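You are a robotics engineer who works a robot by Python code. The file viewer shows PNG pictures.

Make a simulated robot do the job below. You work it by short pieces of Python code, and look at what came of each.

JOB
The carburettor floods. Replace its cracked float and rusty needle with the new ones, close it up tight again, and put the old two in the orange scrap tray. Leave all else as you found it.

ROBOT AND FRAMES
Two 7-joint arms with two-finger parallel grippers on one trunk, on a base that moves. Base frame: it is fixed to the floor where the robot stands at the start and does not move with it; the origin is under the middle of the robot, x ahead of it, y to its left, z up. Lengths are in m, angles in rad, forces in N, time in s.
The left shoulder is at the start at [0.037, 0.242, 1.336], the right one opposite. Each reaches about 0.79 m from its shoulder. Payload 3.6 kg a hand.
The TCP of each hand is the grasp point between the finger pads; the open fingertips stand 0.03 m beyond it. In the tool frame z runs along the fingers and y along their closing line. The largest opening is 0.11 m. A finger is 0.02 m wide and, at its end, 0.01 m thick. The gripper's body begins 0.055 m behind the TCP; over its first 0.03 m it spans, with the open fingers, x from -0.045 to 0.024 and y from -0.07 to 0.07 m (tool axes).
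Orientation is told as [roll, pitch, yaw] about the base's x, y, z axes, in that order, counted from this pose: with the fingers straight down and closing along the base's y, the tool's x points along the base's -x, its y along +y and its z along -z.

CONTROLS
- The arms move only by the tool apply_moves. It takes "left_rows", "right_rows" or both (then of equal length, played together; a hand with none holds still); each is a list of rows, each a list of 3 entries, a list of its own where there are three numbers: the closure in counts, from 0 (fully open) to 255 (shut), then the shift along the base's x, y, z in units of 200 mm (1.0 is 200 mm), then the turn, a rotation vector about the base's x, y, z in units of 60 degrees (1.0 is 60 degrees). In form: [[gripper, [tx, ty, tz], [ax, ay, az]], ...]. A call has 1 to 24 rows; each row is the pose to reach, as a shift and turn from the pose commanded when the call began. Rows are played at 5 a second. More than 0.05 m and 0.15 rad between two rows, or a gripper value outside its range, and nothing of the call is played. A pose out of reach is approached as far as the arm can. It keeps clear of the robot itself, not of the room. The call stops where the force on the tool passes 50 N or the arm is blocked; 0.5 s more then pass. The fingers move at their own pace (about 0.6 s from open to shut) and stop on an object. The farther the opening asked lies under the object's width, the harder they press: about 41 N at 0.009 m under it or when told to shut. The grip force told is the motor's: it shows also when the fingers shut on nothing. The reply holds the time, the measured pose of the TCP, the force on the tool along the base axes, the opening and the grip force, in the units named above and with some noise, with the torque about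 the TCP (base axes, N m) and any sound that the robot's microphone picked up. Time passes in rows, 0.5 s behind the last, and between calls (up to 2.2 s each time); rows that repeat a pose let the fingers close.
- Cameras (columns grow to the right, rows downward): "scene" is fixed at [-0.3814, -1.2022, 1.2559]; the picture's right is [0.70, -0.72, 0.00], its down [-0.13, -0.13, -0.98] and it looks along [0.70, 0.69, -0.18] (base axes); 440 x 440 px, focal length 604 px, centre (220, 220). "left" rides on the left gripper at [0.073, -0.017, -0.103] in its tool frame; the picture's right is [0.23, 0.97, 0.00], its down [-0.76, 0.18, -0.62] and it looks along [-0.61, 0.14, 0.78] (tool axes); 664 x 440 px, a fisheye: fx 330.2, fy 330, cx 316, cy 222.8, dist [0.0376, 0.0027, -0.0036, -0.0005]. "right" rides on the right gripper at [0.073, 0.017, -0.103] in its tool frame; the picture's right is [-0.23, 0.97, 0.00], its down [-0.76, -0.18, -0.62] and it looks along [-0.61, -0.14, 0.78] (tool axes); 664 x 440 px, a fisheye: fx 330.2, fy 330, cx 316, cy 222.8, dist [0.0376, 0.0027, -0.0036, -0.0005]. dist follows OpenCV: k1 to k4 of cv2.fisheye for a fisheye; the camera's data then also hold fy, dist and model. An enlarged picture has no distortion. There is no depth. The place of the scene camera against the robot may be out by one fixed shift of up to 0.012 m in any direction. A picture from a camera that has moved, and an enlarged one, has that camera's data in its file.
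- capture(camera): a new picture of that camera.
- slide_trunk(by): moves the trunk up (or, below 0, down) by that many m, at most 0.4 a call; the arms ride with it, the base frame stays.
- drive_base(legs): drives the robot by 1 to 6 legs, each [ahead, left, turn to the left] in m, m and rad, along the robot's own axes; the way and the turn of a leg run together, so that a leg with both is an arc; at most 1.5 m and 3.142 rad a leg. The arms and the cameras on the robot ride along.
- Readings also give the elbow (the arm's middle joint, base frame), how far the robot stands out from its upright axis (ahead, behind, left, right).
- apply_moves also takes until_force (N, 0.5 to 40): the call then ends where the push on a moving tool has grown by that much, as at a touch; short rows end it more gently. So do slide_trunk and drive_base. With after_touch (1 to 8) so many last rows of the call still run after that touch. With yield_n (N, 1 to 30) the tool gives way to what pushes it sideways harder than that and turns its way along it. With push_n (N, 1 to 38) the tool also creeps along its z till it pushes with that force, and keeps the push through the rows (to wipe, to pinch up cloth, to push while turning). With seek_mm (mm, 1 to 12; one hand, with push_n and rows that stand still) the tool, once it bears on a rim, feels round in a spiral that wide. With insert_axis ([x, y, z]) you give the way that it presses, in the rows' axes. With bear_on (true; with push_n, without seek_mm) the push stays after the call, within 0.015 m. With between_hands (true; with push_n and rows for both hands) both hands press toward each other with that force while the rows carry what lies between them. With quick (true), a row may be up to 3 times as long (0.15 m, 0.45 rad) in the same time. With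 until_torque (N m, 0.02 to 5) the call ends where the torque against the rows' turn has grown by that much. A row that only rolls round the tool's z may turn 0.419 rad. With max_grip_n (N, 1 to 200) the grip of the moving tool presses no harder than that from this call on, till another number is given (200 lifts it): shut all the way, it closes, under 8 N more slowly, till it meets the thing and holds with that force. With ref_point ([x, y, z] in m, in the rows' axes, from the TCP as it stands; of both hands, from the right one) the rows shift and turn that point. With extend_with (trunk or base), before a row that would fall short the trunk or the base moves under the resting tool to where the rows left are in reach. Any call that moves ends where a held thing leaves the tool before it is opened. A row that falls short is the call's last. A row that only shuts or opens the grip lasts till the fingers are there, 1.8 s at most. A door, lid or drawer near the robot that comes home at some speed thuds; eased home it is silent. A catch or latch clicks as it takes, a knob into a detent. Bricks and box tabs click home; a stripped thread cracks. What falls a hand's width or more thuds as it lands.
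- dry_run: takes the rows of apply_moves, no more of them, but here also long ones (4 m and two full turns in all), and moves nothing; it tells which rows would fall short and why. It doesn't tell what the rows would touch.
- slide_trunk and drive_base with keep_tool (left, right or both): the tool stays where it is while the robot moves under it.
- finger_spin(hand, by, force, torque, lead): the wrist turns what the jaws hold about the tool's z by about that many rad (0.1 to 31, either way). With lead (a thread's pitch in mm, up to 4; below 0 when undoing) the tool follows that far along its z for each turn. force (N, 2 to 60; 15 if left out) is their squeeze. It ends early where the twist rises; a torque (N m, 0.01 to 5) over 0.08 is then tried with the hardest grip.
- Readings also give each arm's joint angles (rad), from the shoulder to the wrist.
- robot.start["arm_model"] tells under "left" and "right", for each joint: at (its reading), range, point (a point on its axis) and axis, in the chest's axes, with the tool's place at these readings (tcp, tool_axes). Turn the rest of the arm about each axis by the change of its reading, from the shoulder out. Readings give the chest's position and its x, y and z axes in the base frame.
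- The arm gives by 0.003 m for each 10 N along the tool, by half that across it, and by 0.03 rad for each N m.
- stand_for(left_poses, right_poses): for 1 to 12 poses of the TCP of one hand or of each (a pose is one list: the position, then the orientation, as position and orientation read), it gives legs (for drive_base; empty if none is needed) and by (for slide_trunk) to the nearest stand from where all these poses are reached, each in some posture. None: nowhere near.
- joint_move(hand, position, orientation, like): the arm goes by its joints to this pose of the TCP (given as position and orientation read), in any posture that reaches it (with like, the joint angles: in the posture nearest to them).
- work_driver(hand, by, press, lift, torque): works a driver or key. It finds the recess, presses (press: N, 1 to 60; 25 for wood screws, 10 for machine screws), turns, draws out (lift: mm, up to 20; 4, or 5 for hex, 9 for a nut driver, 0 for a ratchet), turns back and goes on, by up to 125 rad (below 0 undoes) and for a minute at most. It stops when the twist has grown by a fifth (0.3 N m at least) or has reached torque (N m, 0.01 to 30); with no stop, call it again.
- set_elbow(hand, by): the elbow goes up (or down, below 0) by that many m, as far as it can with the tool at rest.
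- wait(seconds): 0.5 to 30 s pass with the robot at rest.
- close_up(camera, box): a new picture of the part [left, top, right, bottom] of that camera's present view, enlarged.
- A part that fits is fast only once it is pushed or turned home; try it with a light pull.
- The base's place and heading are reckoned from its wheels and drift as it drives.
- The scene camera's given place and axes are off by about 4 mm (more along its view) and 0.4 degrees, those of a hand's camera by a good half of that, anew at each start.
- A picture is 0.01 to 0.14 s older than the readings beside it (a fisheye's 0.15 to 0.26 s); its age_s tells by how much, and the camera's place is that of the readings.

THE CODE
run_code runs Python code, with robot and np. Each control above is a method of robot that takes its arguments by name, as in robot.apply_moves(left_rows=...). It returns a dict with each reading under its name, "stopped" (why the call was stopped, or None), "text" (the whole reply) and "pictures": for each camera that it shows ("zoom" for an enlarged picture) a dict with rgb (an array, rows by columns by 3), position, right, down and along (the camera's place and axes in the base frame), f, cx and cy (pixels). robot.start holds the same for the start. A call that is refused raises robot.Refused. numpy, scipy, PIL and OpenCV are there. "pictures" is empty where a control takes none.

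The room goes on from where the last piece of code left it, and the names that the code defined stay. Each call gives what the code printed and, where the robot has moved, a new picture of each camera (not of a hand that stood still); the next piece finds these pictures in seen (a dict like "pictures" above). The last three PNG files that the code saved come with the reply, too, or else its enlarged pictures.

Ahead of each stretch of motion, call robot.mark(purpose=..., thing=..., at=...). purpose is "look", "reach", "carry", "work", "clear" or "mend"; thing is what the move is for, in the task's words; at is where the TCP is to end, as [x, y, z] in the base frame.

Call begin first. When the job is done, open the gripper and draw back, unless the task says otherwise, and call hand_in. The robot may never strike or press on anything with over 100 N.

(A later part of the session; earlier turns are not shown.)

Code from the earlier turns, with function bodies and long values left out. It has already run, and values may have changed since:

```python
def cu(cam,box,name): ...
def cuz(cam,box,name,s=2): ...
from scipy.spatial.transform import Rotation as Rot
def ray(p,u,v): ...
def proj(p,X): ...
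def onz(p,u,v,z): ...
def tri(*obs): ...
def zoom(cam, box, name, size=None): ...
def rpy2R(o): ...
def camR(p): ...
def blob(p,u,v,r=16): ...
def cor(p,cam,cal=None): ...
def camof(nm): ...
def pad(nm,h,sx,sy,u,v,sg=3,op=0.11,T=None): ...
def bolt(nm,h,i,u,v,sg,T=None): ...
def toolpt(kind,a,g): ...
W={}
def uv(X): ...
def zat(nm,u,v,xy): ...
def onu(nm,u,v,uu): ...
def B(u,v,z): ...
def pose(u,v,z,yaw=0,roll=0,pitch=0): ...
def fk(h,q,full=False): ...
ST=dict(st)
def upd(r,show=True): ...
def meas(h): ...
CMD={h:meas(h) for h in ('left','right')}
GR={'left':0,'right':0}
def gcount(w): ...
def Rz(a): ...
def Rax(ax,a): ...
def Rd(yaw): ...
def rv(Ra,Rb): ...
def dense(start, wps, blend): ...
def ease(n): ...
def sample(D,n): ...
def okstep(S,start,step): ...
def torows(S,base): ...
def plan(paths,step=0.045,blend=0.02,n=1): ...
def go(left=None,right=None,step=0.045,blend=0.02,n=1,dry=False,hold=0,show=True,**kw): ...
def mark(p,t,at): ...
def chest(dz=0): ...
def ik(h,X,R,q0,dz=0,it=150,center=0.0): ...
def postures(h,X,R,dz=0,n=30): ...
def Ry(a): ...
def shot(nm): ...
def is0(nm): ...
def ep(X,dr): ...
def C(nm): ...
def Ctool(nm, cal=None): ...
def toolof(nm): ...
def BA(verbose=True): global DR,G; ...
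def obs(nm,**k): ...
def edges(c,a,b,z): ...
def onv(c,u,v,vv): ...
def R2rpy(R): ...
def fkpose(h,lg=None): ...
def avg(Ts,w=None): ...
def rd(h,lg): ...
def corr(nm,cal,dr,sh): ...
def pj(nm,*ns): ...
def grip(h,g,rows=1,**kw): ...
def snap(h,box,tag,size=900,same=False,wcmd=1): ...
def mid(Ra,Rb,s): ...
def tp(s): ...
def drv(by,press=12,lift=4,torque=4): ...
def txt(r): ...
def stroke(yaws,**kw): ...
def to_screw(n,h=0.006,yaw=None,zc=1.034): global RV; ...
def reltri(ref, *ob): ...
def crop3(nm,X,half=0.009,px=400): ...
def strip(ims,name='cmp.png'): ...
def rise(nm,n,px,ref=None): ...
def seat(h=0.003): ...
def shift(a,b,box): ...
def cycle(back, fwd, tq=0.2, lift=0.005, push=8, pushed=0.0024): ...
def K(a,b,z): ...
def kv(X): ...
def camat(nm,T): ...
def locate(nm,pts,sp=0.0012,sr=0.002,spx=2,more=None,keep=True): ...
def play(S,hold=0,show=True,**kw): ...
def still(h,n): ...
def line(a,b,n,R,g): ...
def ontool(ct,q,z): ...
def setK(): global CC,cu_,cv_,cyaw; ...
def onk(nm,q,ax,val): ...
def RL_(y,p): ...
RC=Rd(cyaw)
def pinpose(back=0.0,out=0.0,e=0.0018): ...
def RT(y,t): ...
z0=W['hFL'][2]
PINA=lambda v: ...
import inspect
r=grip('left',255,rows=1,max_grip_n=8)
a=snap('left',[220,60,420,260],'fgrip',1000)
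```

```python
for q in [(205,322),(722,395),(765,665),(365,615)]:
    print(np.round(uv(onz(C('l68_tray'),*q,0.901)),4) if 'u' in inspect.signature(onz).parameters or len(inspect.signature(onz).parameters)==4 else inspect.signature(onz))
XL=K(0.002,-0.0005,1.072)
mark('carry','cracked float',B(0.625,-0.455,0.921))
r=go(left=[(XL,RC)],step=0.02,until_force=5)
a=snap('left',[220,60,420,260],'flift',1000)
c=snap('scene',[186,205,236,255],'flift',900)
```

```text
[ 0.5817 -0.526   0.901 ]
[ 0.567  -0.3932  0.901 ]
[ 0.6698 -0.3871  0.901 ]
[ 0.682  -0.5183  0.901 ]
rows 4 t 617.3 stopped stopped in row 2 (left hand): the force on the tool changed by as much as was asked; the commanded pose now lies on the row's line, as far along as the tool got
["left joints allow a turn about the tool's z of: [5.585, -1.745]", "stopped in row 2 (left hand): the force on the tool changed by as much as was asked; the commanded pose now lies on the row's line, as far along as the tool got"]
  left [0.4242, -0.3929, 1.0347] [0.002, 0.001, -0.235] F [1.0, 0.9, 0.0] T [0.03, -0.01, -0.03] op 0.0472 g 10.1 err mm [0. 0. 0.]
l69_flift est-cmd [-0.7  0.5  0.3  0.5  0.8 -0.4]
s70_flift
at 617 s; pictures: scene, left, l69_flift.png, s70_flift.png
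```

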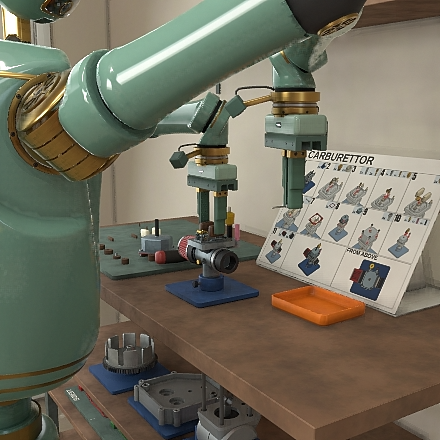

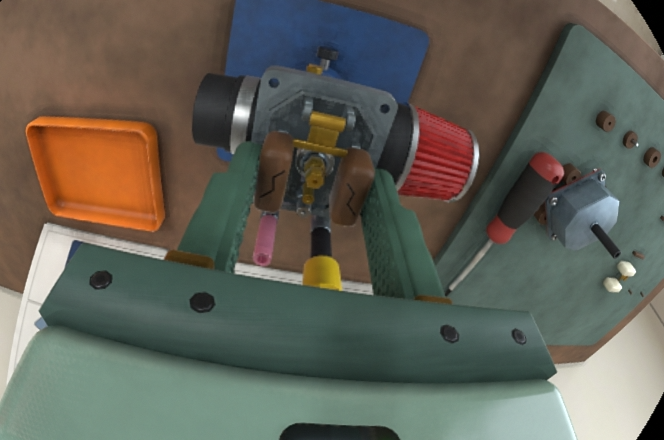

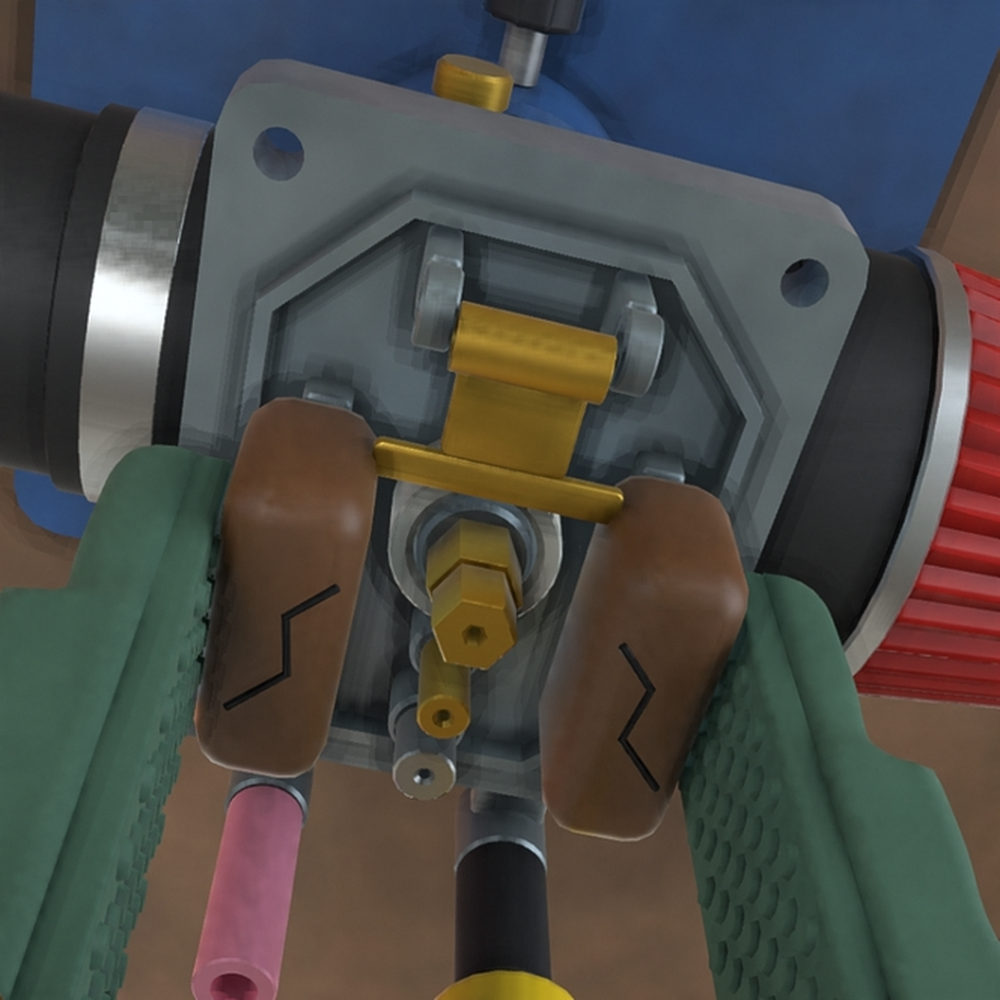

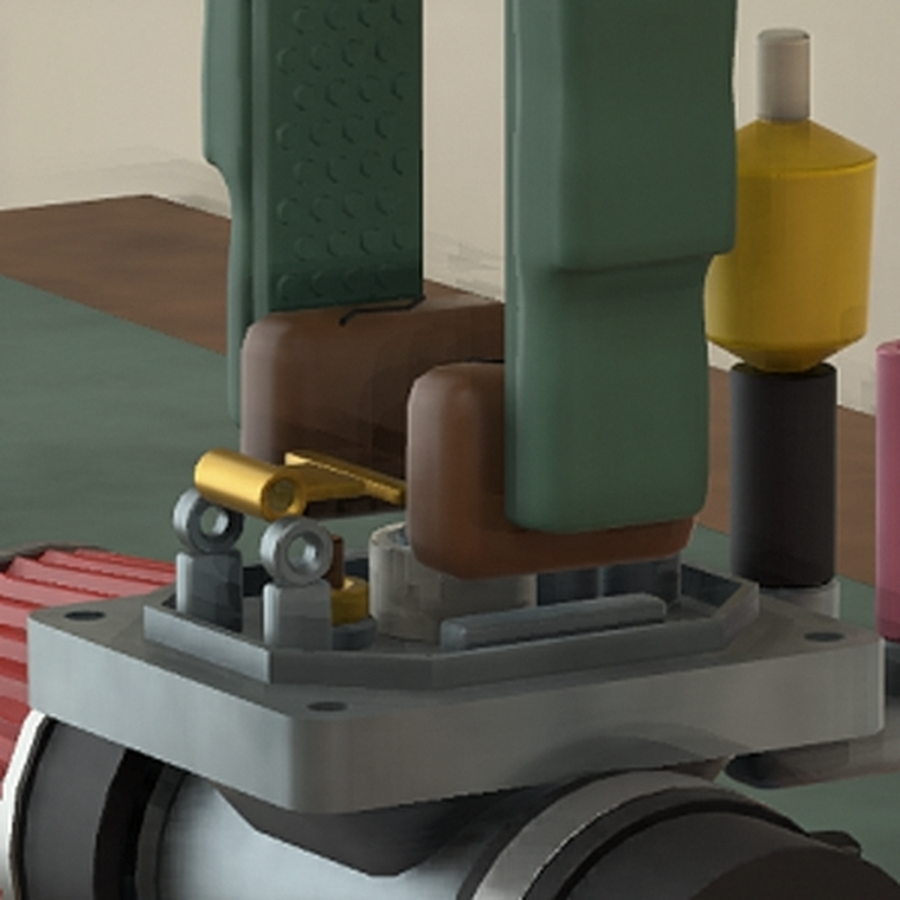

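```python
XT=B(0.628,-0.458,0.930); RTR=RT(0,0)
path=[(K(0.002,0.0,1.078),RC),(B(0.575,-0.37,1.075),RTR),(B(0.628,-0.458,0.985),RTR),(XT,RTR)]
r=go(left=path,dry=True)
if 'every row is in reach' in r['text']:
    mark('carry','cracked float',B(0.628,-0.458,0.921))
    r=go(left=path,step=0.035,blend=0.025)
    a=snap('left',[150,0,500,300],'attray',900)
    c=snap('scene',[260,230,380,340],'attray',900)
    c2=snap('scene',[186,215,236,255],'needle',1000)
```

```text
11 rows: left hand would fall short: row 9, 10, 11 (row 9: joint 2 at its end (1 is at the shoulder); short by 0.032 m and 0.0 rad; the last pose is in reach with the trunk moved by -0.2 m; with extend_with the robot looks for a place from which the rows are in reach)
at 617 s; pictures: scene
```

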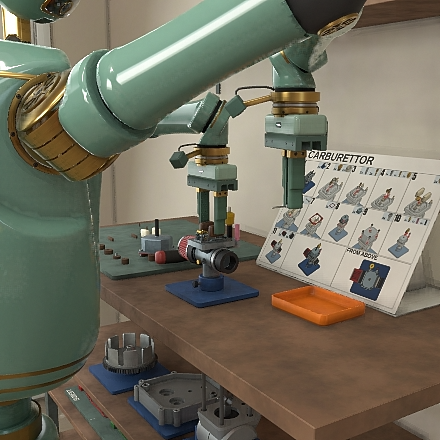

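```python
for (u,v,yw) in [(0.612,-0.435,0),(0.612,-0.435,-20),(0.612,-0.435,-40),(0.606,-0.44,0),(0.606,-0.44,-20),(0.62,-0.43,0),(0.63,-0.425,0),(0.63,-0.425,-20),(0.61,-0.45,-30),(0.61,-0.45,20)]:
    print(u,v,yw,end=' ')
    go(left=[(K(0.002,0.0,1.078),RC),(B(0.57,-0.365,1.075),RT(yw/2,0)),(B(u,v,0.985),RT(yw,0)),(B(u,v,0.919),RT(yw,0))],dry=True,step=0.03)
```

```text
0.612 -0.435 0 15 rows: every row is in reach
0.612 -0.435 -20 15 rows: every row is in reach
0.612 -0.435 -40 15 rows: every row is in reach
0.606 -0.44 0 15 rows: every row is in reach
0.606 -0.44 -20 15 rows: every row is in reach
0.62 -0.43 0 15 rows: every row is in reach
0.63 -0.425 0 15 rows: every row is in reach
0.63 -0.425 -20 15 rows: every row is in reach
0.61 -0.45 -30 15 rows: every row is in reach
0.61 -0.45 20 15 rows: every row is in reach
at 617 s; pictures: scene
```

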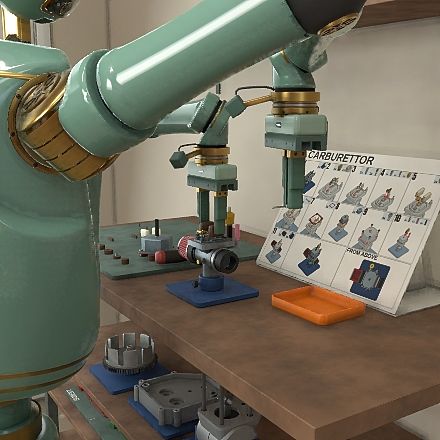

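```python
u,v=0.616,-0.445
RTR=RT(0,0)
path=[(K(0.002,0.0,1.078),RC),(B(0.57,-0.365,1.075),RTR),(B(u,v,0.985),RTR),(B(u,v,0.928),RTR)]
r=go(left=path[:-1]+[(B(u,v,0.918),RTR)],dry=True,step=0.03)
if 'every row is in reach' in r['text']:
    mark('carry','cracked float',B(u,v,0.921))
    r=go(left=path,step=0.035,blend=0.025)
    a=snap('left',[150,0,500,300],'attray',900)
    c=snap('scene',[260,230,380,340],'attray',900)
    c2=snap('scene',[186,215,236,255],'needle',1000)
```

```text
15 rows: every row is in reach
rows 13 t 620.5 stopped None
["left joints allow a turn about the tool's z of: [4.363, -1.571]"]
  left [0.4766, -0.5927, 0.9289] [-0.001, -0.001, -0.235] F [0.3, -0.6, -1.3] T [-0.03, 0.03, -0.03] op 0.0472 g 10.8 err mm [ 0.8 -0.1  0.9]
l71_attray est-cmd [-0.2  0.2  1.5 -1.2  0.2  1.9]
s72_attray
s73_needle
at 621 s; pictures: scene, left, l71_attray.png, s72_attray.png, s73_needle.png
```

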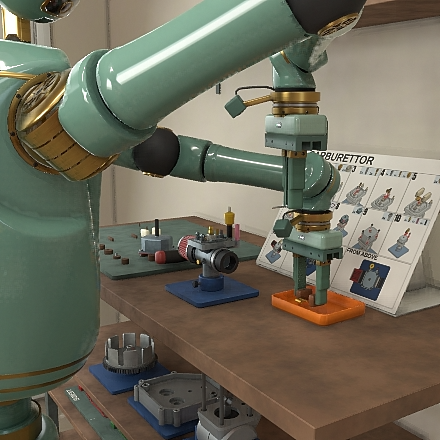

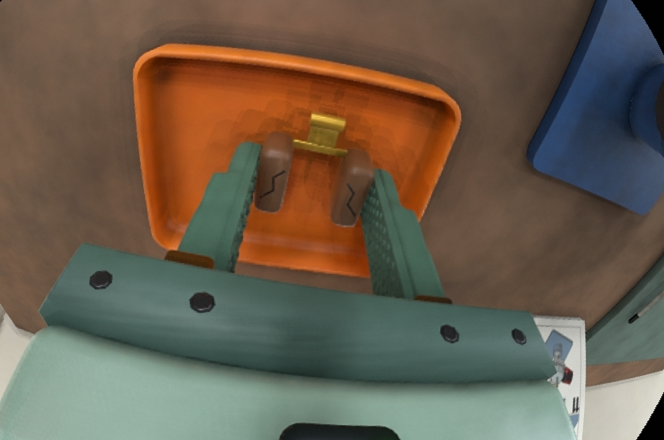

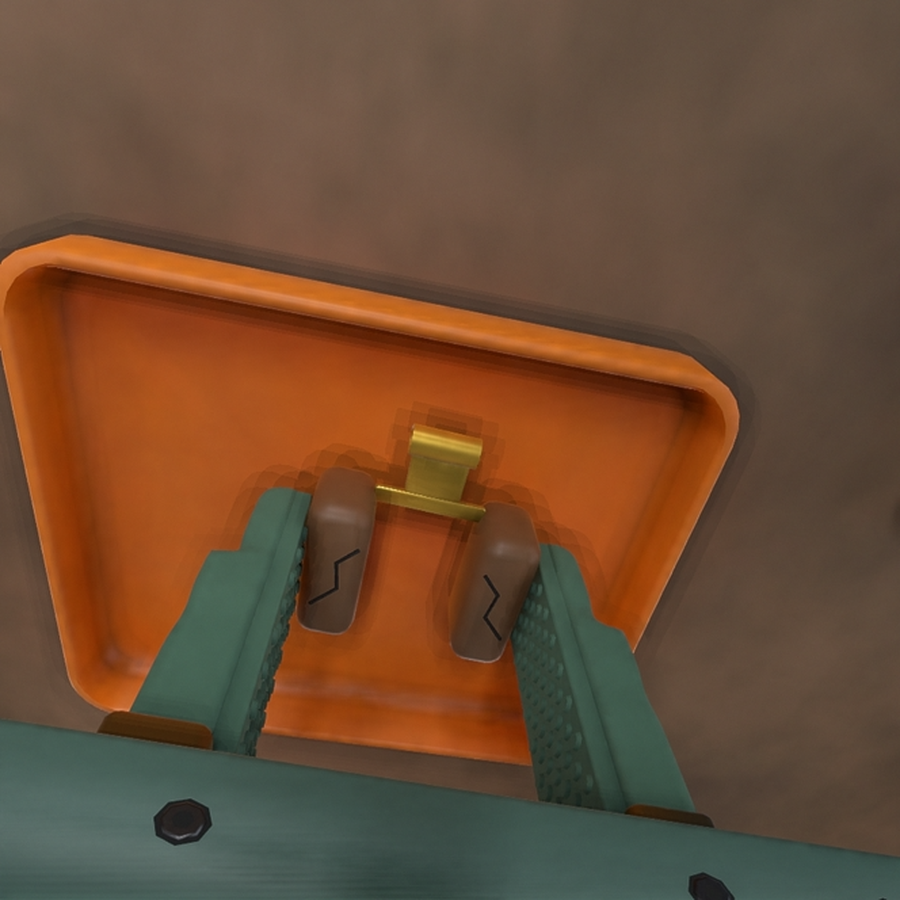

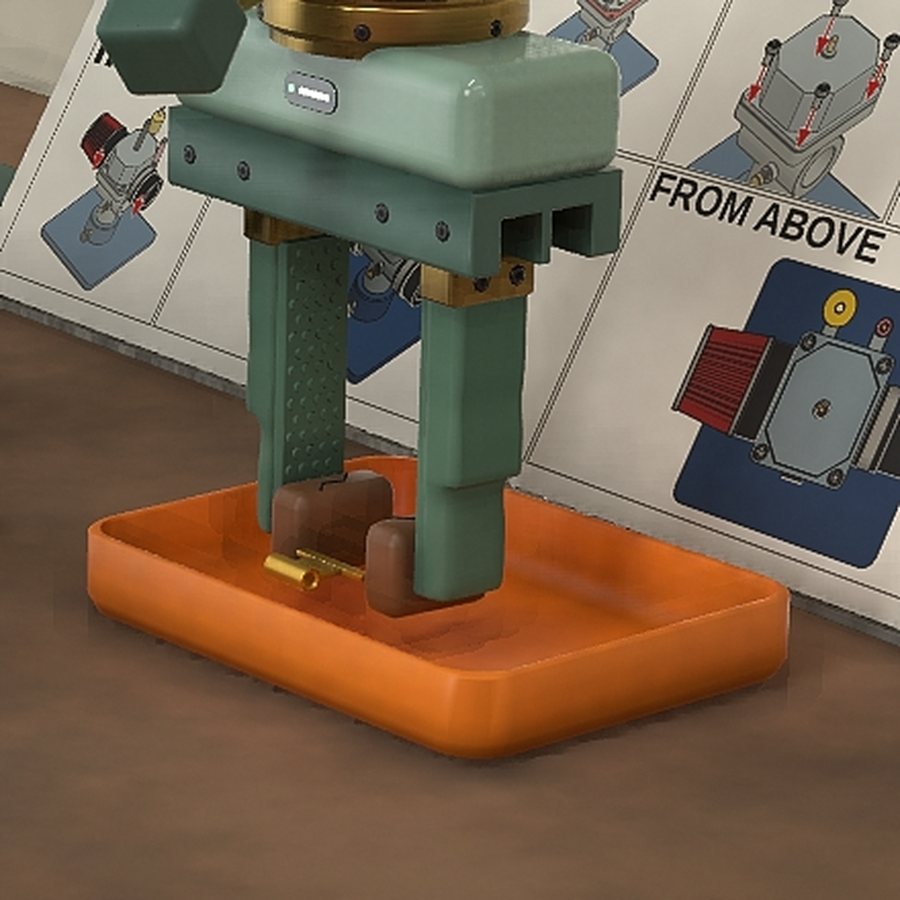

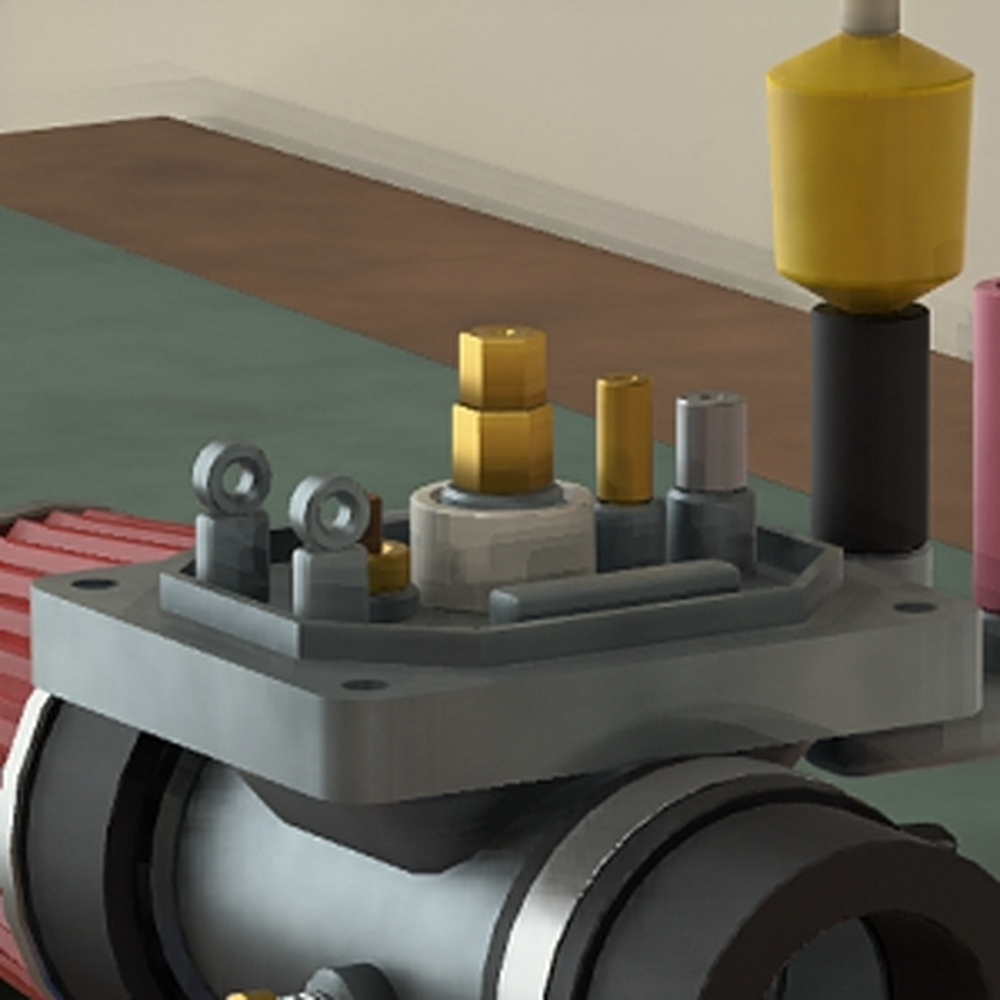

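```python
sN=c2
r=go(left=[(B(u,v,0.916),RTR)],step=0.004,until_force=4)
a=snap('left',[220,60,420,260],'intray',700)
for k in ['hFL','hFR','hBR','jet','j2','j3']:
    print(k,np.round(kv(W[k])*1000,1),np.round(proj(C(sN),W[k]),1))
for nm,q in [('needle top R edge',(382,497)),('seat top R edge',(408,550)),('collar top centre',(502,497)),('collar L',(410,497)),('collar R',(595,497)),('jet top',(503,331)),('jet L',(459,331)),('jet R',(546,331)),('hex2 top',(503,406)),('boss top',(503,490))]:
    print(nm,np.round((onk(sN,q,1,0.0)-[0,0,z0])*1000,1))
print(np.round((onk(sN,(239,479),1,0.008)-[0,0,z0])*1000,1),np.round((onk(sN,(337,514),1,-0.011)-[0,0,z0])*1000,1))
p=proj(seen['right'],K(-0.017,0,1.0)) if 'right' in seen else None
print(p)
b=snap('right',[0,0,664,440],'full',900)
```

```text
rows 6 t 622.2 stopped stopped in row 6 (left hand): the force on the tool changed by as much as was asked; the commanded pose now lies on the row's line, as far along as the tool got
["left joints allow a turn about the tool's z of: [4.363, -1.571]", "stopped in row 6 (left hand): the force on the tool changed by as much as was asked; the commanded pose now lies on the row's line, as far along as the tool got"]
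  left [0.4743, -0.5922, 0.9213] [-0.001, -0.001, -0.235] F [1.3, -0.1, -0.5] T [-0.01, -0.01, -0.01] op 0.0472 g 10.4 err mm [0. 0. 0.]
l74_intray est-cmd [-0.   0.7  0.2  0.4  0.9 -0.5]
hFL [-31.  26. 988.] [ 93.5 583.5]
hFR [-31. -26. 988.] [364.7 684.9]
hBR [ 31.1 -26.  988. ] [916.3 607. ]
jet [   0.1   -0.  1014.1] [502.2 332.4]
j2 [  14.1   -0.  1007.8] [625.3 379.6]
j3 [  24.1    0.  1004.9] [711.6 398. ]
needle top R edge [-13.6   0.   11.3]
seat top R edge [-10.7   0.    5.8]
collar top centre [-0.   0.   9.8]
collar L [-10.4   0.   11. ]
collar R [10.6  0.   8.5]
jet top [ 0.2  0.  26.2]
jet L [-4.8  0.  26.7]
jet R [ 5.1  0.  25.7]
hex2 top [ 0.1  0.  18.8]
boss top [ 0.1  0.  10.4]
[-24.9   8.   13. ] [-25.1 -11.   13. ]
[654.1191  20.47  ]
r75_full est-cmd [-1.7  0.2 -0.4 -3.   0.   5. ]
at 622 s; pictures: scene, left, l74_intray.png, r75_full.png
```

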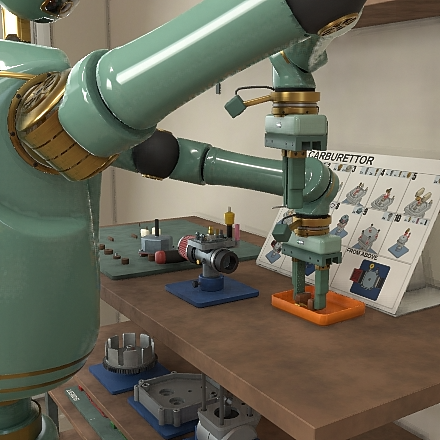

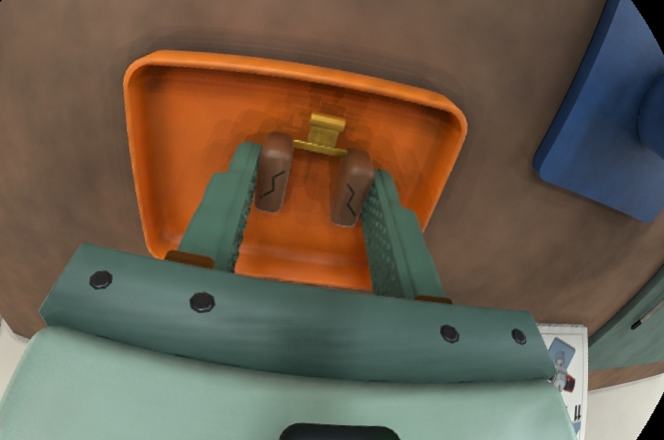

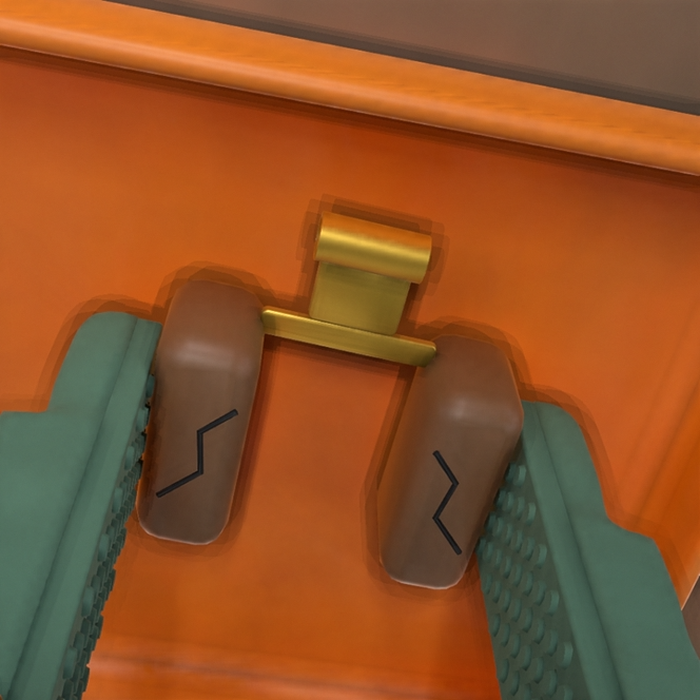

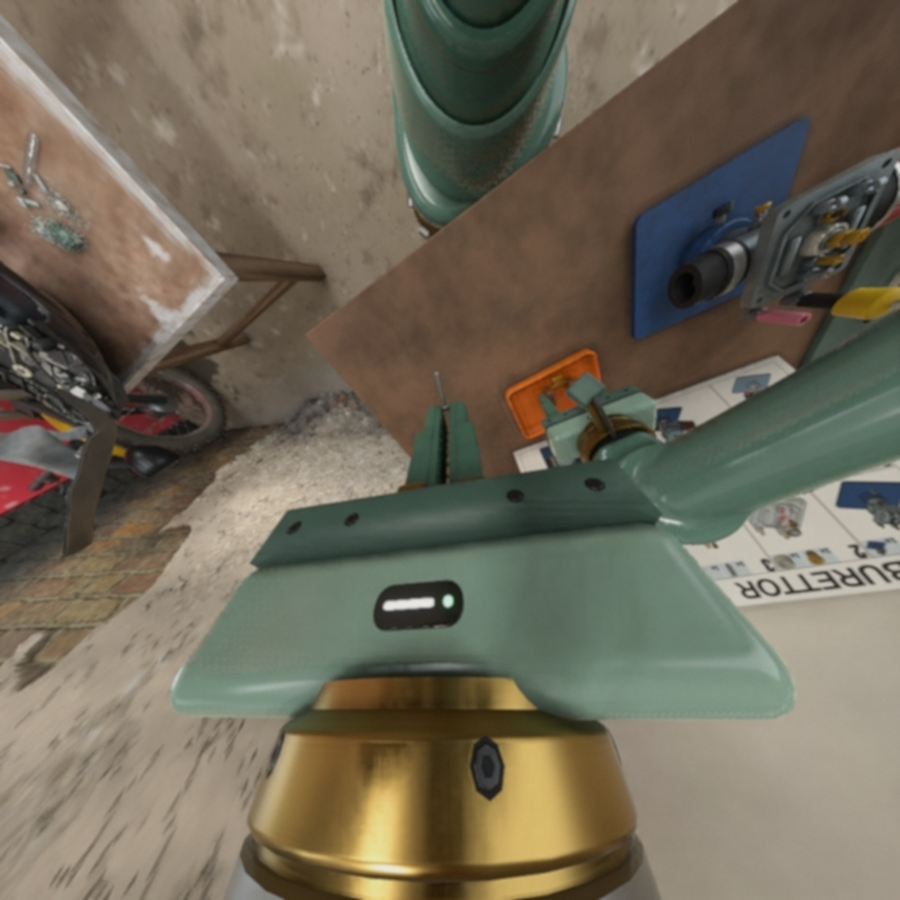

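```python
b=snap('right',[624,0,664,50],'ndl',900)
print(np.round(proj(C(b),K(-0.0157,0,z0+0.0115)),1))
p=proj(seen['scene'],CMD['right'][0]-[0,0,0.02]); print(p)
c=snap('scene',[p[0]-22,p[1]-22,p[0]+22,p[1]+22],'rfinger',900)
d=snap('right',[270,110,360,200],'rfinger',900)
```

```text
r76_ndl est-cmd [-1.7  0.2 -0.4 -3.   0.   5. ]
[717.  695.6]
[293.5981 210.6215]
s77_rfinger
r78_rfinger est-cmd [-1.7  0.2 -0.4 -3.   0.   5. ]
at 622 s; pictures: r76_ndl.png, s77_rfinger.png, r78_rfinger.png
```

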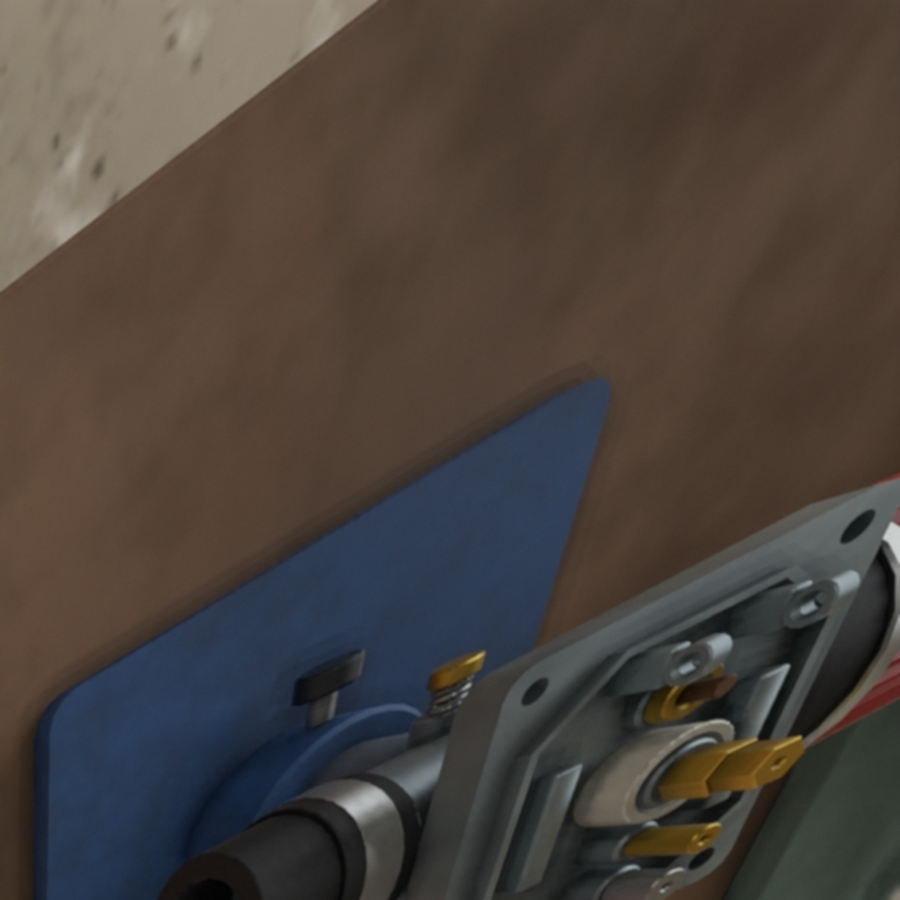

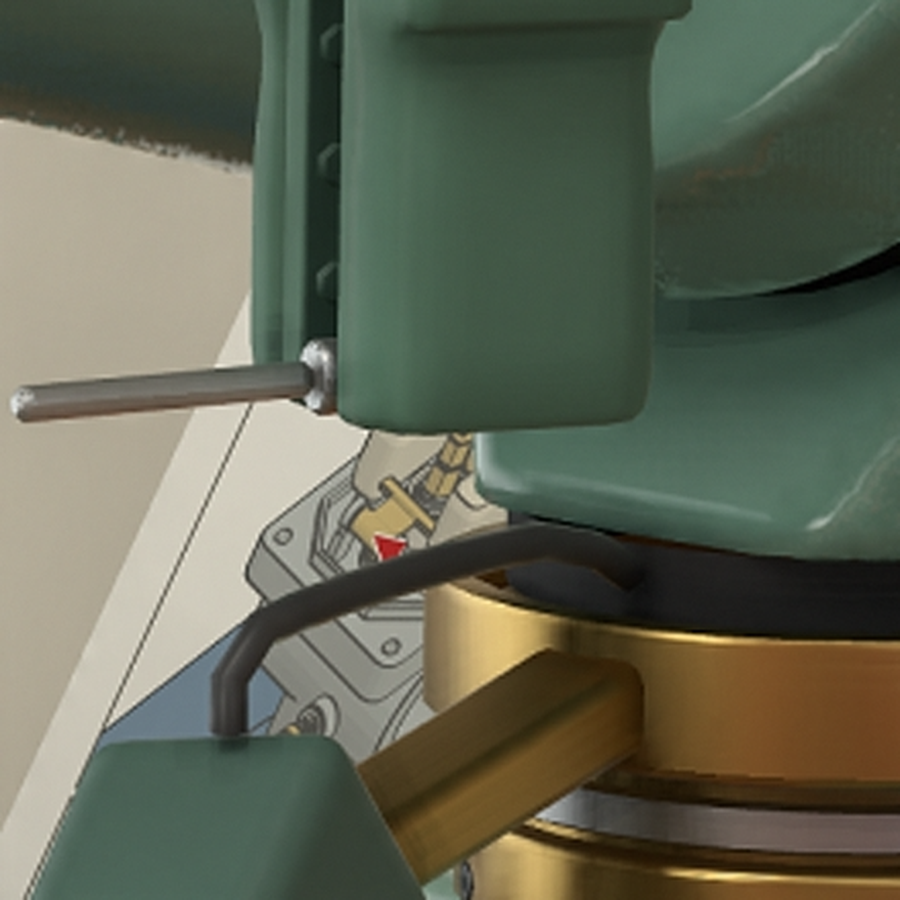

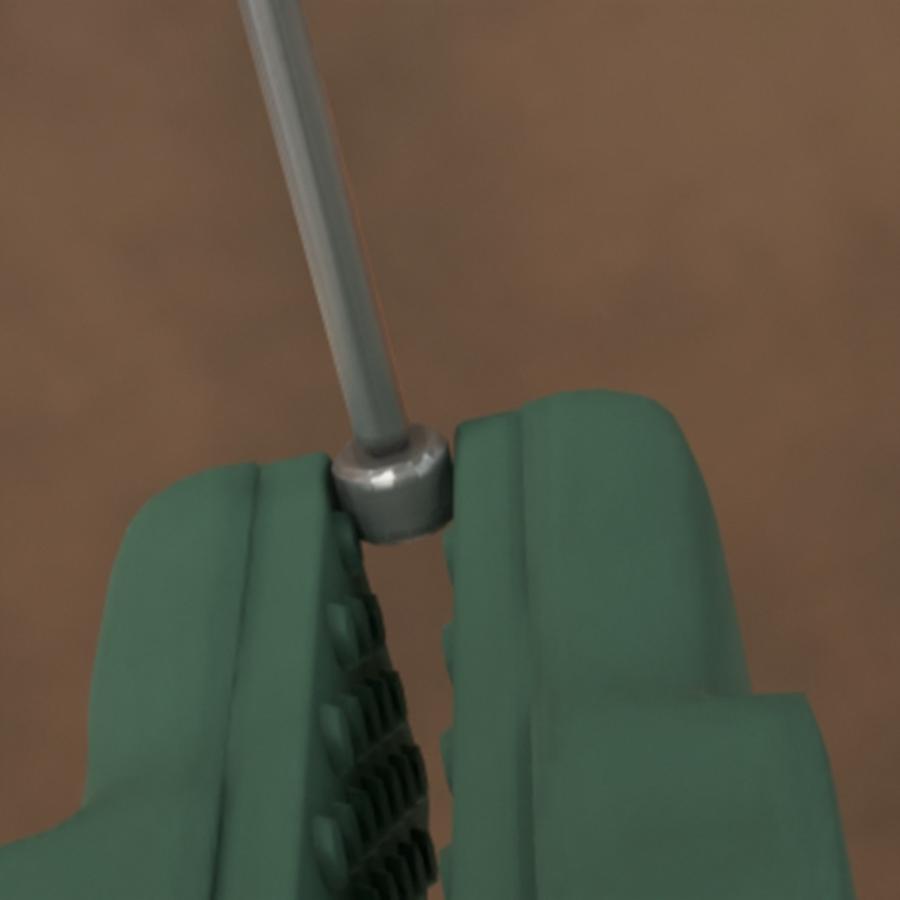

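```python
T=locate('r76_ndl',[(W['hFR'],(535,690)),(W['hFL'],(857,526)),(W['jet'],(781,761)),(W['j2'],(708,838)),(W['j3'],(668,884))])
for nm,q in [('needle top',(727,685)),('seat top',(688,697))]:
    print(nm,np.round((onk('r76_ndl',q,1,0.0)-[0,0,z0])*1000,1))
from scipy.optimize import differential_evolution, minimize
NU,NT,NR=-15.8,11.5,1.75
def cyl(c,r,z1,z2,n=40,fill=True):
    a=np.linspace(0,2*np.pi,n,endpoint=False); P=[]
    for z in np.unique(np.r_[np.arange(z2,z1,-1.5),z1]): P.append(np.c_[c[0]+r*np.cos(a),c[1]+r*np.sin(a),np.full(n,z)])
    return np.vstack(P)
def obst():
    O={}
    a=np.linspace(0,2*np.pi,40,endpoint=False)
    O['ring']=np.vstack([np.c_[-25+3.5*np.cos(a),np.full(40,s*vv),13+3.5*np.sin(a)] for s in (1,-1) for vv in (8,9.5,11)])
    O['post']=np.array([[uu,s*vv,z] for s in (1,-1) for vv in (7.5,9.5,11.5) for uu in (-28,-25,-22) for z in (3,6,9.5)])
    O['seat']=np.vstack([cyl((NU,0),4.1,5,6.3,24),cyl((NU,0),2.5,6.3,6.3,16)])
    O['collar']=np.vstack([cyl((0,0),9,6,9.8,60),cyl((0,0),7.5,9.8,9.8,50),cyl((0,0),6.2,10.6,10.6,40)])
    O['jet']=np.vstack([cyl((0,0),4.9,11,18.8,30),cyl((0,0),4.4,19,26.2,30)])
    O['j2']=cyl((14,0),2.6,10,19.8,12)
    O['ledge']=np.array([[uu,s*vv,5.5] for s in (1,-1) for vv in (15.5,19) for uu in np.arange(-13,16,2.)])
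    return O
OB=obst(); OP=np.vstack(list(OB.values()))
def Rk(yaw,pitch,roll):  # tool axes in carb frame
    R0=np.diag([-1.,1,-1])
    return Rot.from_euler('z',yaw,degrees=True).as_matrix()@Rot.from_euler('x',roll,degrees=True).as_matrix()@Rot.from_euler('y',-pitch,degrees=True).as_matrix()@R0
def sdbox(P,c,h,rr):
    q=np.abs(P-c)-(np.array(h)-rr); return np.linalg.norm(np.maximum(q,0),axis=1)+np.minimum(q.max(1),0)-rr
def clear(R,tip,half,P=None,rr=0.0,th=10):
    Q=((OP if P is None else P)-tip)@R; Q=Q.copy(); Q[:,1]=np.abs(Q[:,1])
    return sdbox(Q,np.array([0,half+th/2,-15]),[10,th/2,15],rr).min()
def overlap(R,tip):
    # how deep the needle's top lies inside the pad outline
    Q=(np.array([NU,0,NT])-tip)@R; d=np.array([0,0,-1.])@R
    ts=[]
    if d[2]>0: ts.append((0-Q[2])/d[2])
    if abs(d[0])>1e-6: ts.append((np.sign(d[0])*10-Q[0])/d[0])
    return min(ts) if abs(Q[0])<=10 else min(min(ts),10-abs(Q[0]))
def pose(x):
    R=Rk(*x[:3]); tip=np.array([NU,0,NT-1.5])+R@np.array([x[3],0,x[4]]); return R,tip
res={}
for mg,rr in [(0.0,0),(0.7,0),(0.7,2)]:
  for rl in (0.01,10,20,30):
    def f(x):
        R,tip=pose(x); return -overlap(R,tip)+6*max(0,-clear(R,tip,NR+mg,rr=rr))
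    s=differential_evolution(f,[(-90,90),(-70,70),(-rl,rl),(-11,11),(-2,7)],seed=1,maxiter=120,popsize=14,tol=1e-4,polish=False)
    R,tip=pose(s.x); res[mg,rr,rl]=s.x
    print(mg,rr,rl,np.round(s.x,1),'overlap %.2f'%overlap(R,tip),{k:round(clear(R,tip,NR+mg,P,rr),1) for k,P in OB.items()})
```

```text
locate d [ 0.6 -1.2  0.   0.7  0.8 -1.4] res [ 1.   0.5  2.  -1.3 -0.9  0.5 -2.2 -0.1 -0.4  1.2]
needle top [-16.    0.   11.6]
seat top [-15.    0.    5.7]
0.0 0 0.01 [-43.4  70.    0.    8.4   6. ] overlap 19.06 {'ring': np.float64(-2.3), 'post': np.float64(-2.3), 'seat': np.float64(-2.3), 'collar': np.float64(-2.3), 'jet': np.float64(1.6), 'j2': np.float64(15.2), 'ledge': np.float64(1.4)}
0.0 0 10 [  3.8 -37.1   2.9  10.2  -0.3] overlap 1.08 {'ring': np.float64(-0.0), 'post': np.float64(4.5), 'seat': np.float64(3.9), 'collar': np.float64(5.7), 'jet': np.float64(0.0), 'j2': np.float64(16.0), 'ledge': np.float64(6.1)}
0.0 0 20 [ 85.   48.7 -13.3 -10.5  -0.4] overlap 0.88 {'ring': np.float64(-0.0), 'post': np.float64(3.7), 'seat': np.float64(3.3), 'collar': np.float64(2.3), 'jet': np.float64(-0.0), 'j2': np.float64(16.0), 'ledge': np.float64(14.5)}
0.0 0 30 [-0.  50.4 -0.  -9.9  0.1] overlap 1.64 {'ring': np.float64(-0.0), 'post': np.float64(4.2), 'seat': np.float64(3.6), 'collar': np.float64(5.4), 'jet': np.float64(-0.0), 'j2': np.float64(15.5), 'ledge': np.float64(6.4)}
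0.7 0 0.01 [-38.5  69.4   0.    8.6   7. ] overlap 21.37 {'ring': np.float64(-2.6), 'post': np.float64(-2.7), 'seat': np.float64(-1.6), 'collar': np.float64(-2.7), 'jet': np.float64(2.2), 'j2': np.float64(14.9), 'ledge': np.float64(1.4)}
0.7 0 10 [40.  70.  -3.6  8.6  6.7] overlap 21.20 {'ring': np.float64(-2.5), 'post': np.float64(-2.5), 'seat': np.float64(-1.9), 'collar': np.float64(-2.5), 'jet': np.float64(1.4), 'j2': np.float64(14.8), 'ledge': np.float64(0.9)}
0.7 0 20 [ -3.8 -37.9  -3.4  10.2  -0.3] overlap 1.17 {'ring': np.float64(0.0), 'post': np.float64(4.4), 'seat': np.float64(3.8), 'collar': np.float64(5.6), 'jet': np.float64(0.0), 'j2': np.float64(15.6), 'ledge': np.float64(5.5)}
0.7 0 30 [ 41.4  70.  -13.8   8.6   6.8] overlap 21.92 {'ring': np.float64(-2.7), 'post': np.float64(-2.1), 'seat': np.float64(-2.7), 'collar': np.float64(-2.7), 'jet': np.float64(0.2), 'j2': np.float64(14.7), 'ledge': np.float64(-0.4)}
0.7 2 0.01 [ 0.  45.2  0.  -9.2  0.8] overlap 2.69 {'ring': np.float64(-0.0), 'post': np.float64(3.9), 'seat': np.float64(3.3), 'collar': np.float64(4.7), 'jet': np.float64(0.0), 'j2': np.float64(14.9), 'ledge': np.float64(6.4)}
0.7 2 10 [40.  70.  -3.6  8.6  6.7] overlap 21.21 {'ring': np.float64(-2.5), 'post': np.float64(-2.5), 'seat': np.float64(-1.9), 'collar': np.float64(-2.5), 'jet': np.float64(1.9), 'j2': np.float64(16.0), 'ledge': np.float64(0.9)}
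0.7 2 20 [ 0.  45.3  0.  -9.2  0.8] overlap 2.69 {'ring': np.float64(-0.0), 'post': np.float64(3.9), 'seat': np.float64(3.3), 'collar': np.float64(4.7), 'jet': np.float64(0.0), 'j2': np.float64(14.9), 'ledge': np.float64(6.4)}
0.7 2 30 [40.  70.  -3.6  8.6  6.7] overlap 21.19 {'ring': np.float64(-2.5), 'post': np.float64(-2.5), 'seat': np.float64(-1.9), 'collar': np.float64(-2.5), 'jet': np.float64(1.9), 'j2': np.float64(16.0), 'ledge': np.float64(0.9)}
at 622 s; pictures: none, as the robot has not moved
```

```python
NU=-16.0; NT=11.6
OB=obst(); OP=np.vstack(list(OB.values()))
out=[]
for yr in [(-10,10),(10,35),(35,65),(65,115),(115,170)]:
  for pr in [(-90,-20),(-20,20),(20,60),(60,95)]:
    def f(x):
        R,tip=pose(x); return -min(overlap(R,tip),5)+10*max(0,-clear(R,tip,NR+0.5,rr=1))
    s=differential_evolution(f,[yr,pr,(-25,25),(-11,11),(-2,7)],seed=2,maxiter=90,popsize=12,tol=1e-4,polish=False)
    R,tip=pose(s.x)
    print(np.round(s.x,1),'overlap %.2f'%overlap(R,tip),'clear %.2f'%clear(R,tip,NR+0.5,rr=1))
def npose(t,du=0,dz=0,dv=0,yaw=0):
    R=RT(yaw,t); corner=K(NU/1000+du,dv,z0+NT/1000+dz)
    return corner-R@np.array([0.01,0,0.03]),R
for t in (35,42,48):
    X,R=npose(t,0,-0.002); print(t,np.round(uv(X),3),end=' ')
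    go(left=[(B(0.61,-0.44,1.0),RTR),(B(0.54,-0.33,1.10),RT(0,t/3)),(X+[0,0,0.04],R),(X,R)],dry=True)
```

```text
[  0.1 -38.7   0.   10.1  -0.1] overlap 1.32 clear 0.00
[ 0.   6.8  0.  -3.9  1.3] overlap 2.79 clear -0.98
[ 0.3 49.1  0.3 -9.8  0.2] overlap 1.78 clear 0.00
[-10.   60.   -5.8 -11.    1.1] overlap 0.34 clear -0.42
[ 10.1 -36.9   7.7  10.2  -0.3] overlap 1.09 clear 0.00
[32.8  4.4 14.3  0.3 -1.9] overlap -0.50 clear -0.84
[ 10.1  51.2   8.4 -10.   -0. ] overlap 1.48 clear 0.00
[ 31.3  60.   20.4 -10.6  -0.3] overlap 0.78 clear 0.00
[ 41.4 -22.3  21.7  10.2  -0.4] overlap 1.00 clear -0.00
[ 42.8 -20.   17.1  10.3  -0.9] overlap 0.51 clear 0.00
[37.6 60.  25.  -9.6 -1. ] overlap -0.61 clear -0.01
[ 41.1  66.3  23.3 -10.2  -0.1] overlap 1.30 clear 0.00
[ 98.  -50.9 -13.3  10.5  -0.4] overlap 0.89 clear -0.00
[115.   20.   -2.7 -10.7  -2. ] overlap -0.63 clear -0.46
[ 97.9  39.2 -13.4 -10.4  -0.5] overlap 0.88 clear 0.00
[ 69.6  60.1  -8.6 -10.9  -0.5] overlap 0.42 clear 0.00
[169.4 -48.9  11.4   9.9   0.1] overlap 1.63 clear -0.00
[137.4  20.   17.6 -10.3  -0.9] overlap 0.50 clear 0.00
[169.9  36.9   7.6 -10.2  -0.3] overlap 1.08 clear 0.01
[115.   60.   -1.9 -10.7   3.4] overlap 0.66 clear -2.36
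35 [ 0.487 -0.267  1.028] 13 rows: every row is in reach
42 [ 0.483 -0.267  1.027] 13 rows: every row is in reach
48 [ 0.48  -0.268  1.025] 14 rows: every row is in reach
at 622 s; pictures: scene
```

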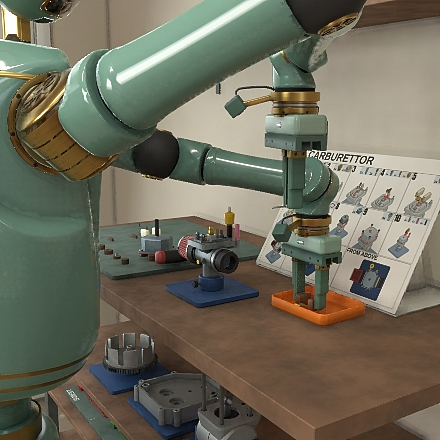

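```python
mark('clear','cracked float',B(0.612,-0.44,0.985))
r=grip('left',gcount(0.058),rows=2)
TN=48
XN,RN=npose(TN,0,0.018)
path=[(B(0.614,-0.443,0.965),RTR,gcount(0.058)),(B(0.60,-0.43,1.03),RT(0,4),gcount(0.045)),(B(0.53,-0.33,1.09),RT(0,22),gcount(0.02)),(XN+[0,0,0.025],RT(0,TN-3),gcount(0.008)),(XN,RN,gcount(0.008))]
r=go(left=path,dry=True)
if 'every row is in reach' in r['text']:
    mark('reach','rusty needle',npose(TN,0,-0.002)[0])
    r=go(left=path,step=0.04,blend=0.02,hold=2)
    a=snap('left',[255,85,385,215],'nhover',1000)
    c=snap('scene',[186,210,236,255],'nhover',1000)
```

```text
t 623.2 stopped None
  left [0.4743, -0.592, 0.9212] [-0.001, -0.001, -0.235] F [0.5, 1.8, 0.1] T [-0.03, -0.01, 0.01] op 0.0576 g 0.1
12 rows: every row is in reach
rows 15 t 626.7 stopped None
["left joints allow a turn about the tool's z of: [5.934, 0.0]"]
  left [0.3936, -0.3868, 1.0455] [-0.001, -0.839, -0.239] F [0.9, 0.0, -0.5] T [-0.01, -0.03, 0.0] op 0.0146 g 0.0 err mm [ 1.9 -1.5  0.4]
l79_nhover est-cmd [ 1.9 -0.8  0.6 -0.6 -0.2 -2. ]
s80_nhover
at 627 s; pictures: scene, left, l79_nhover.png, s80_nhover.png
```

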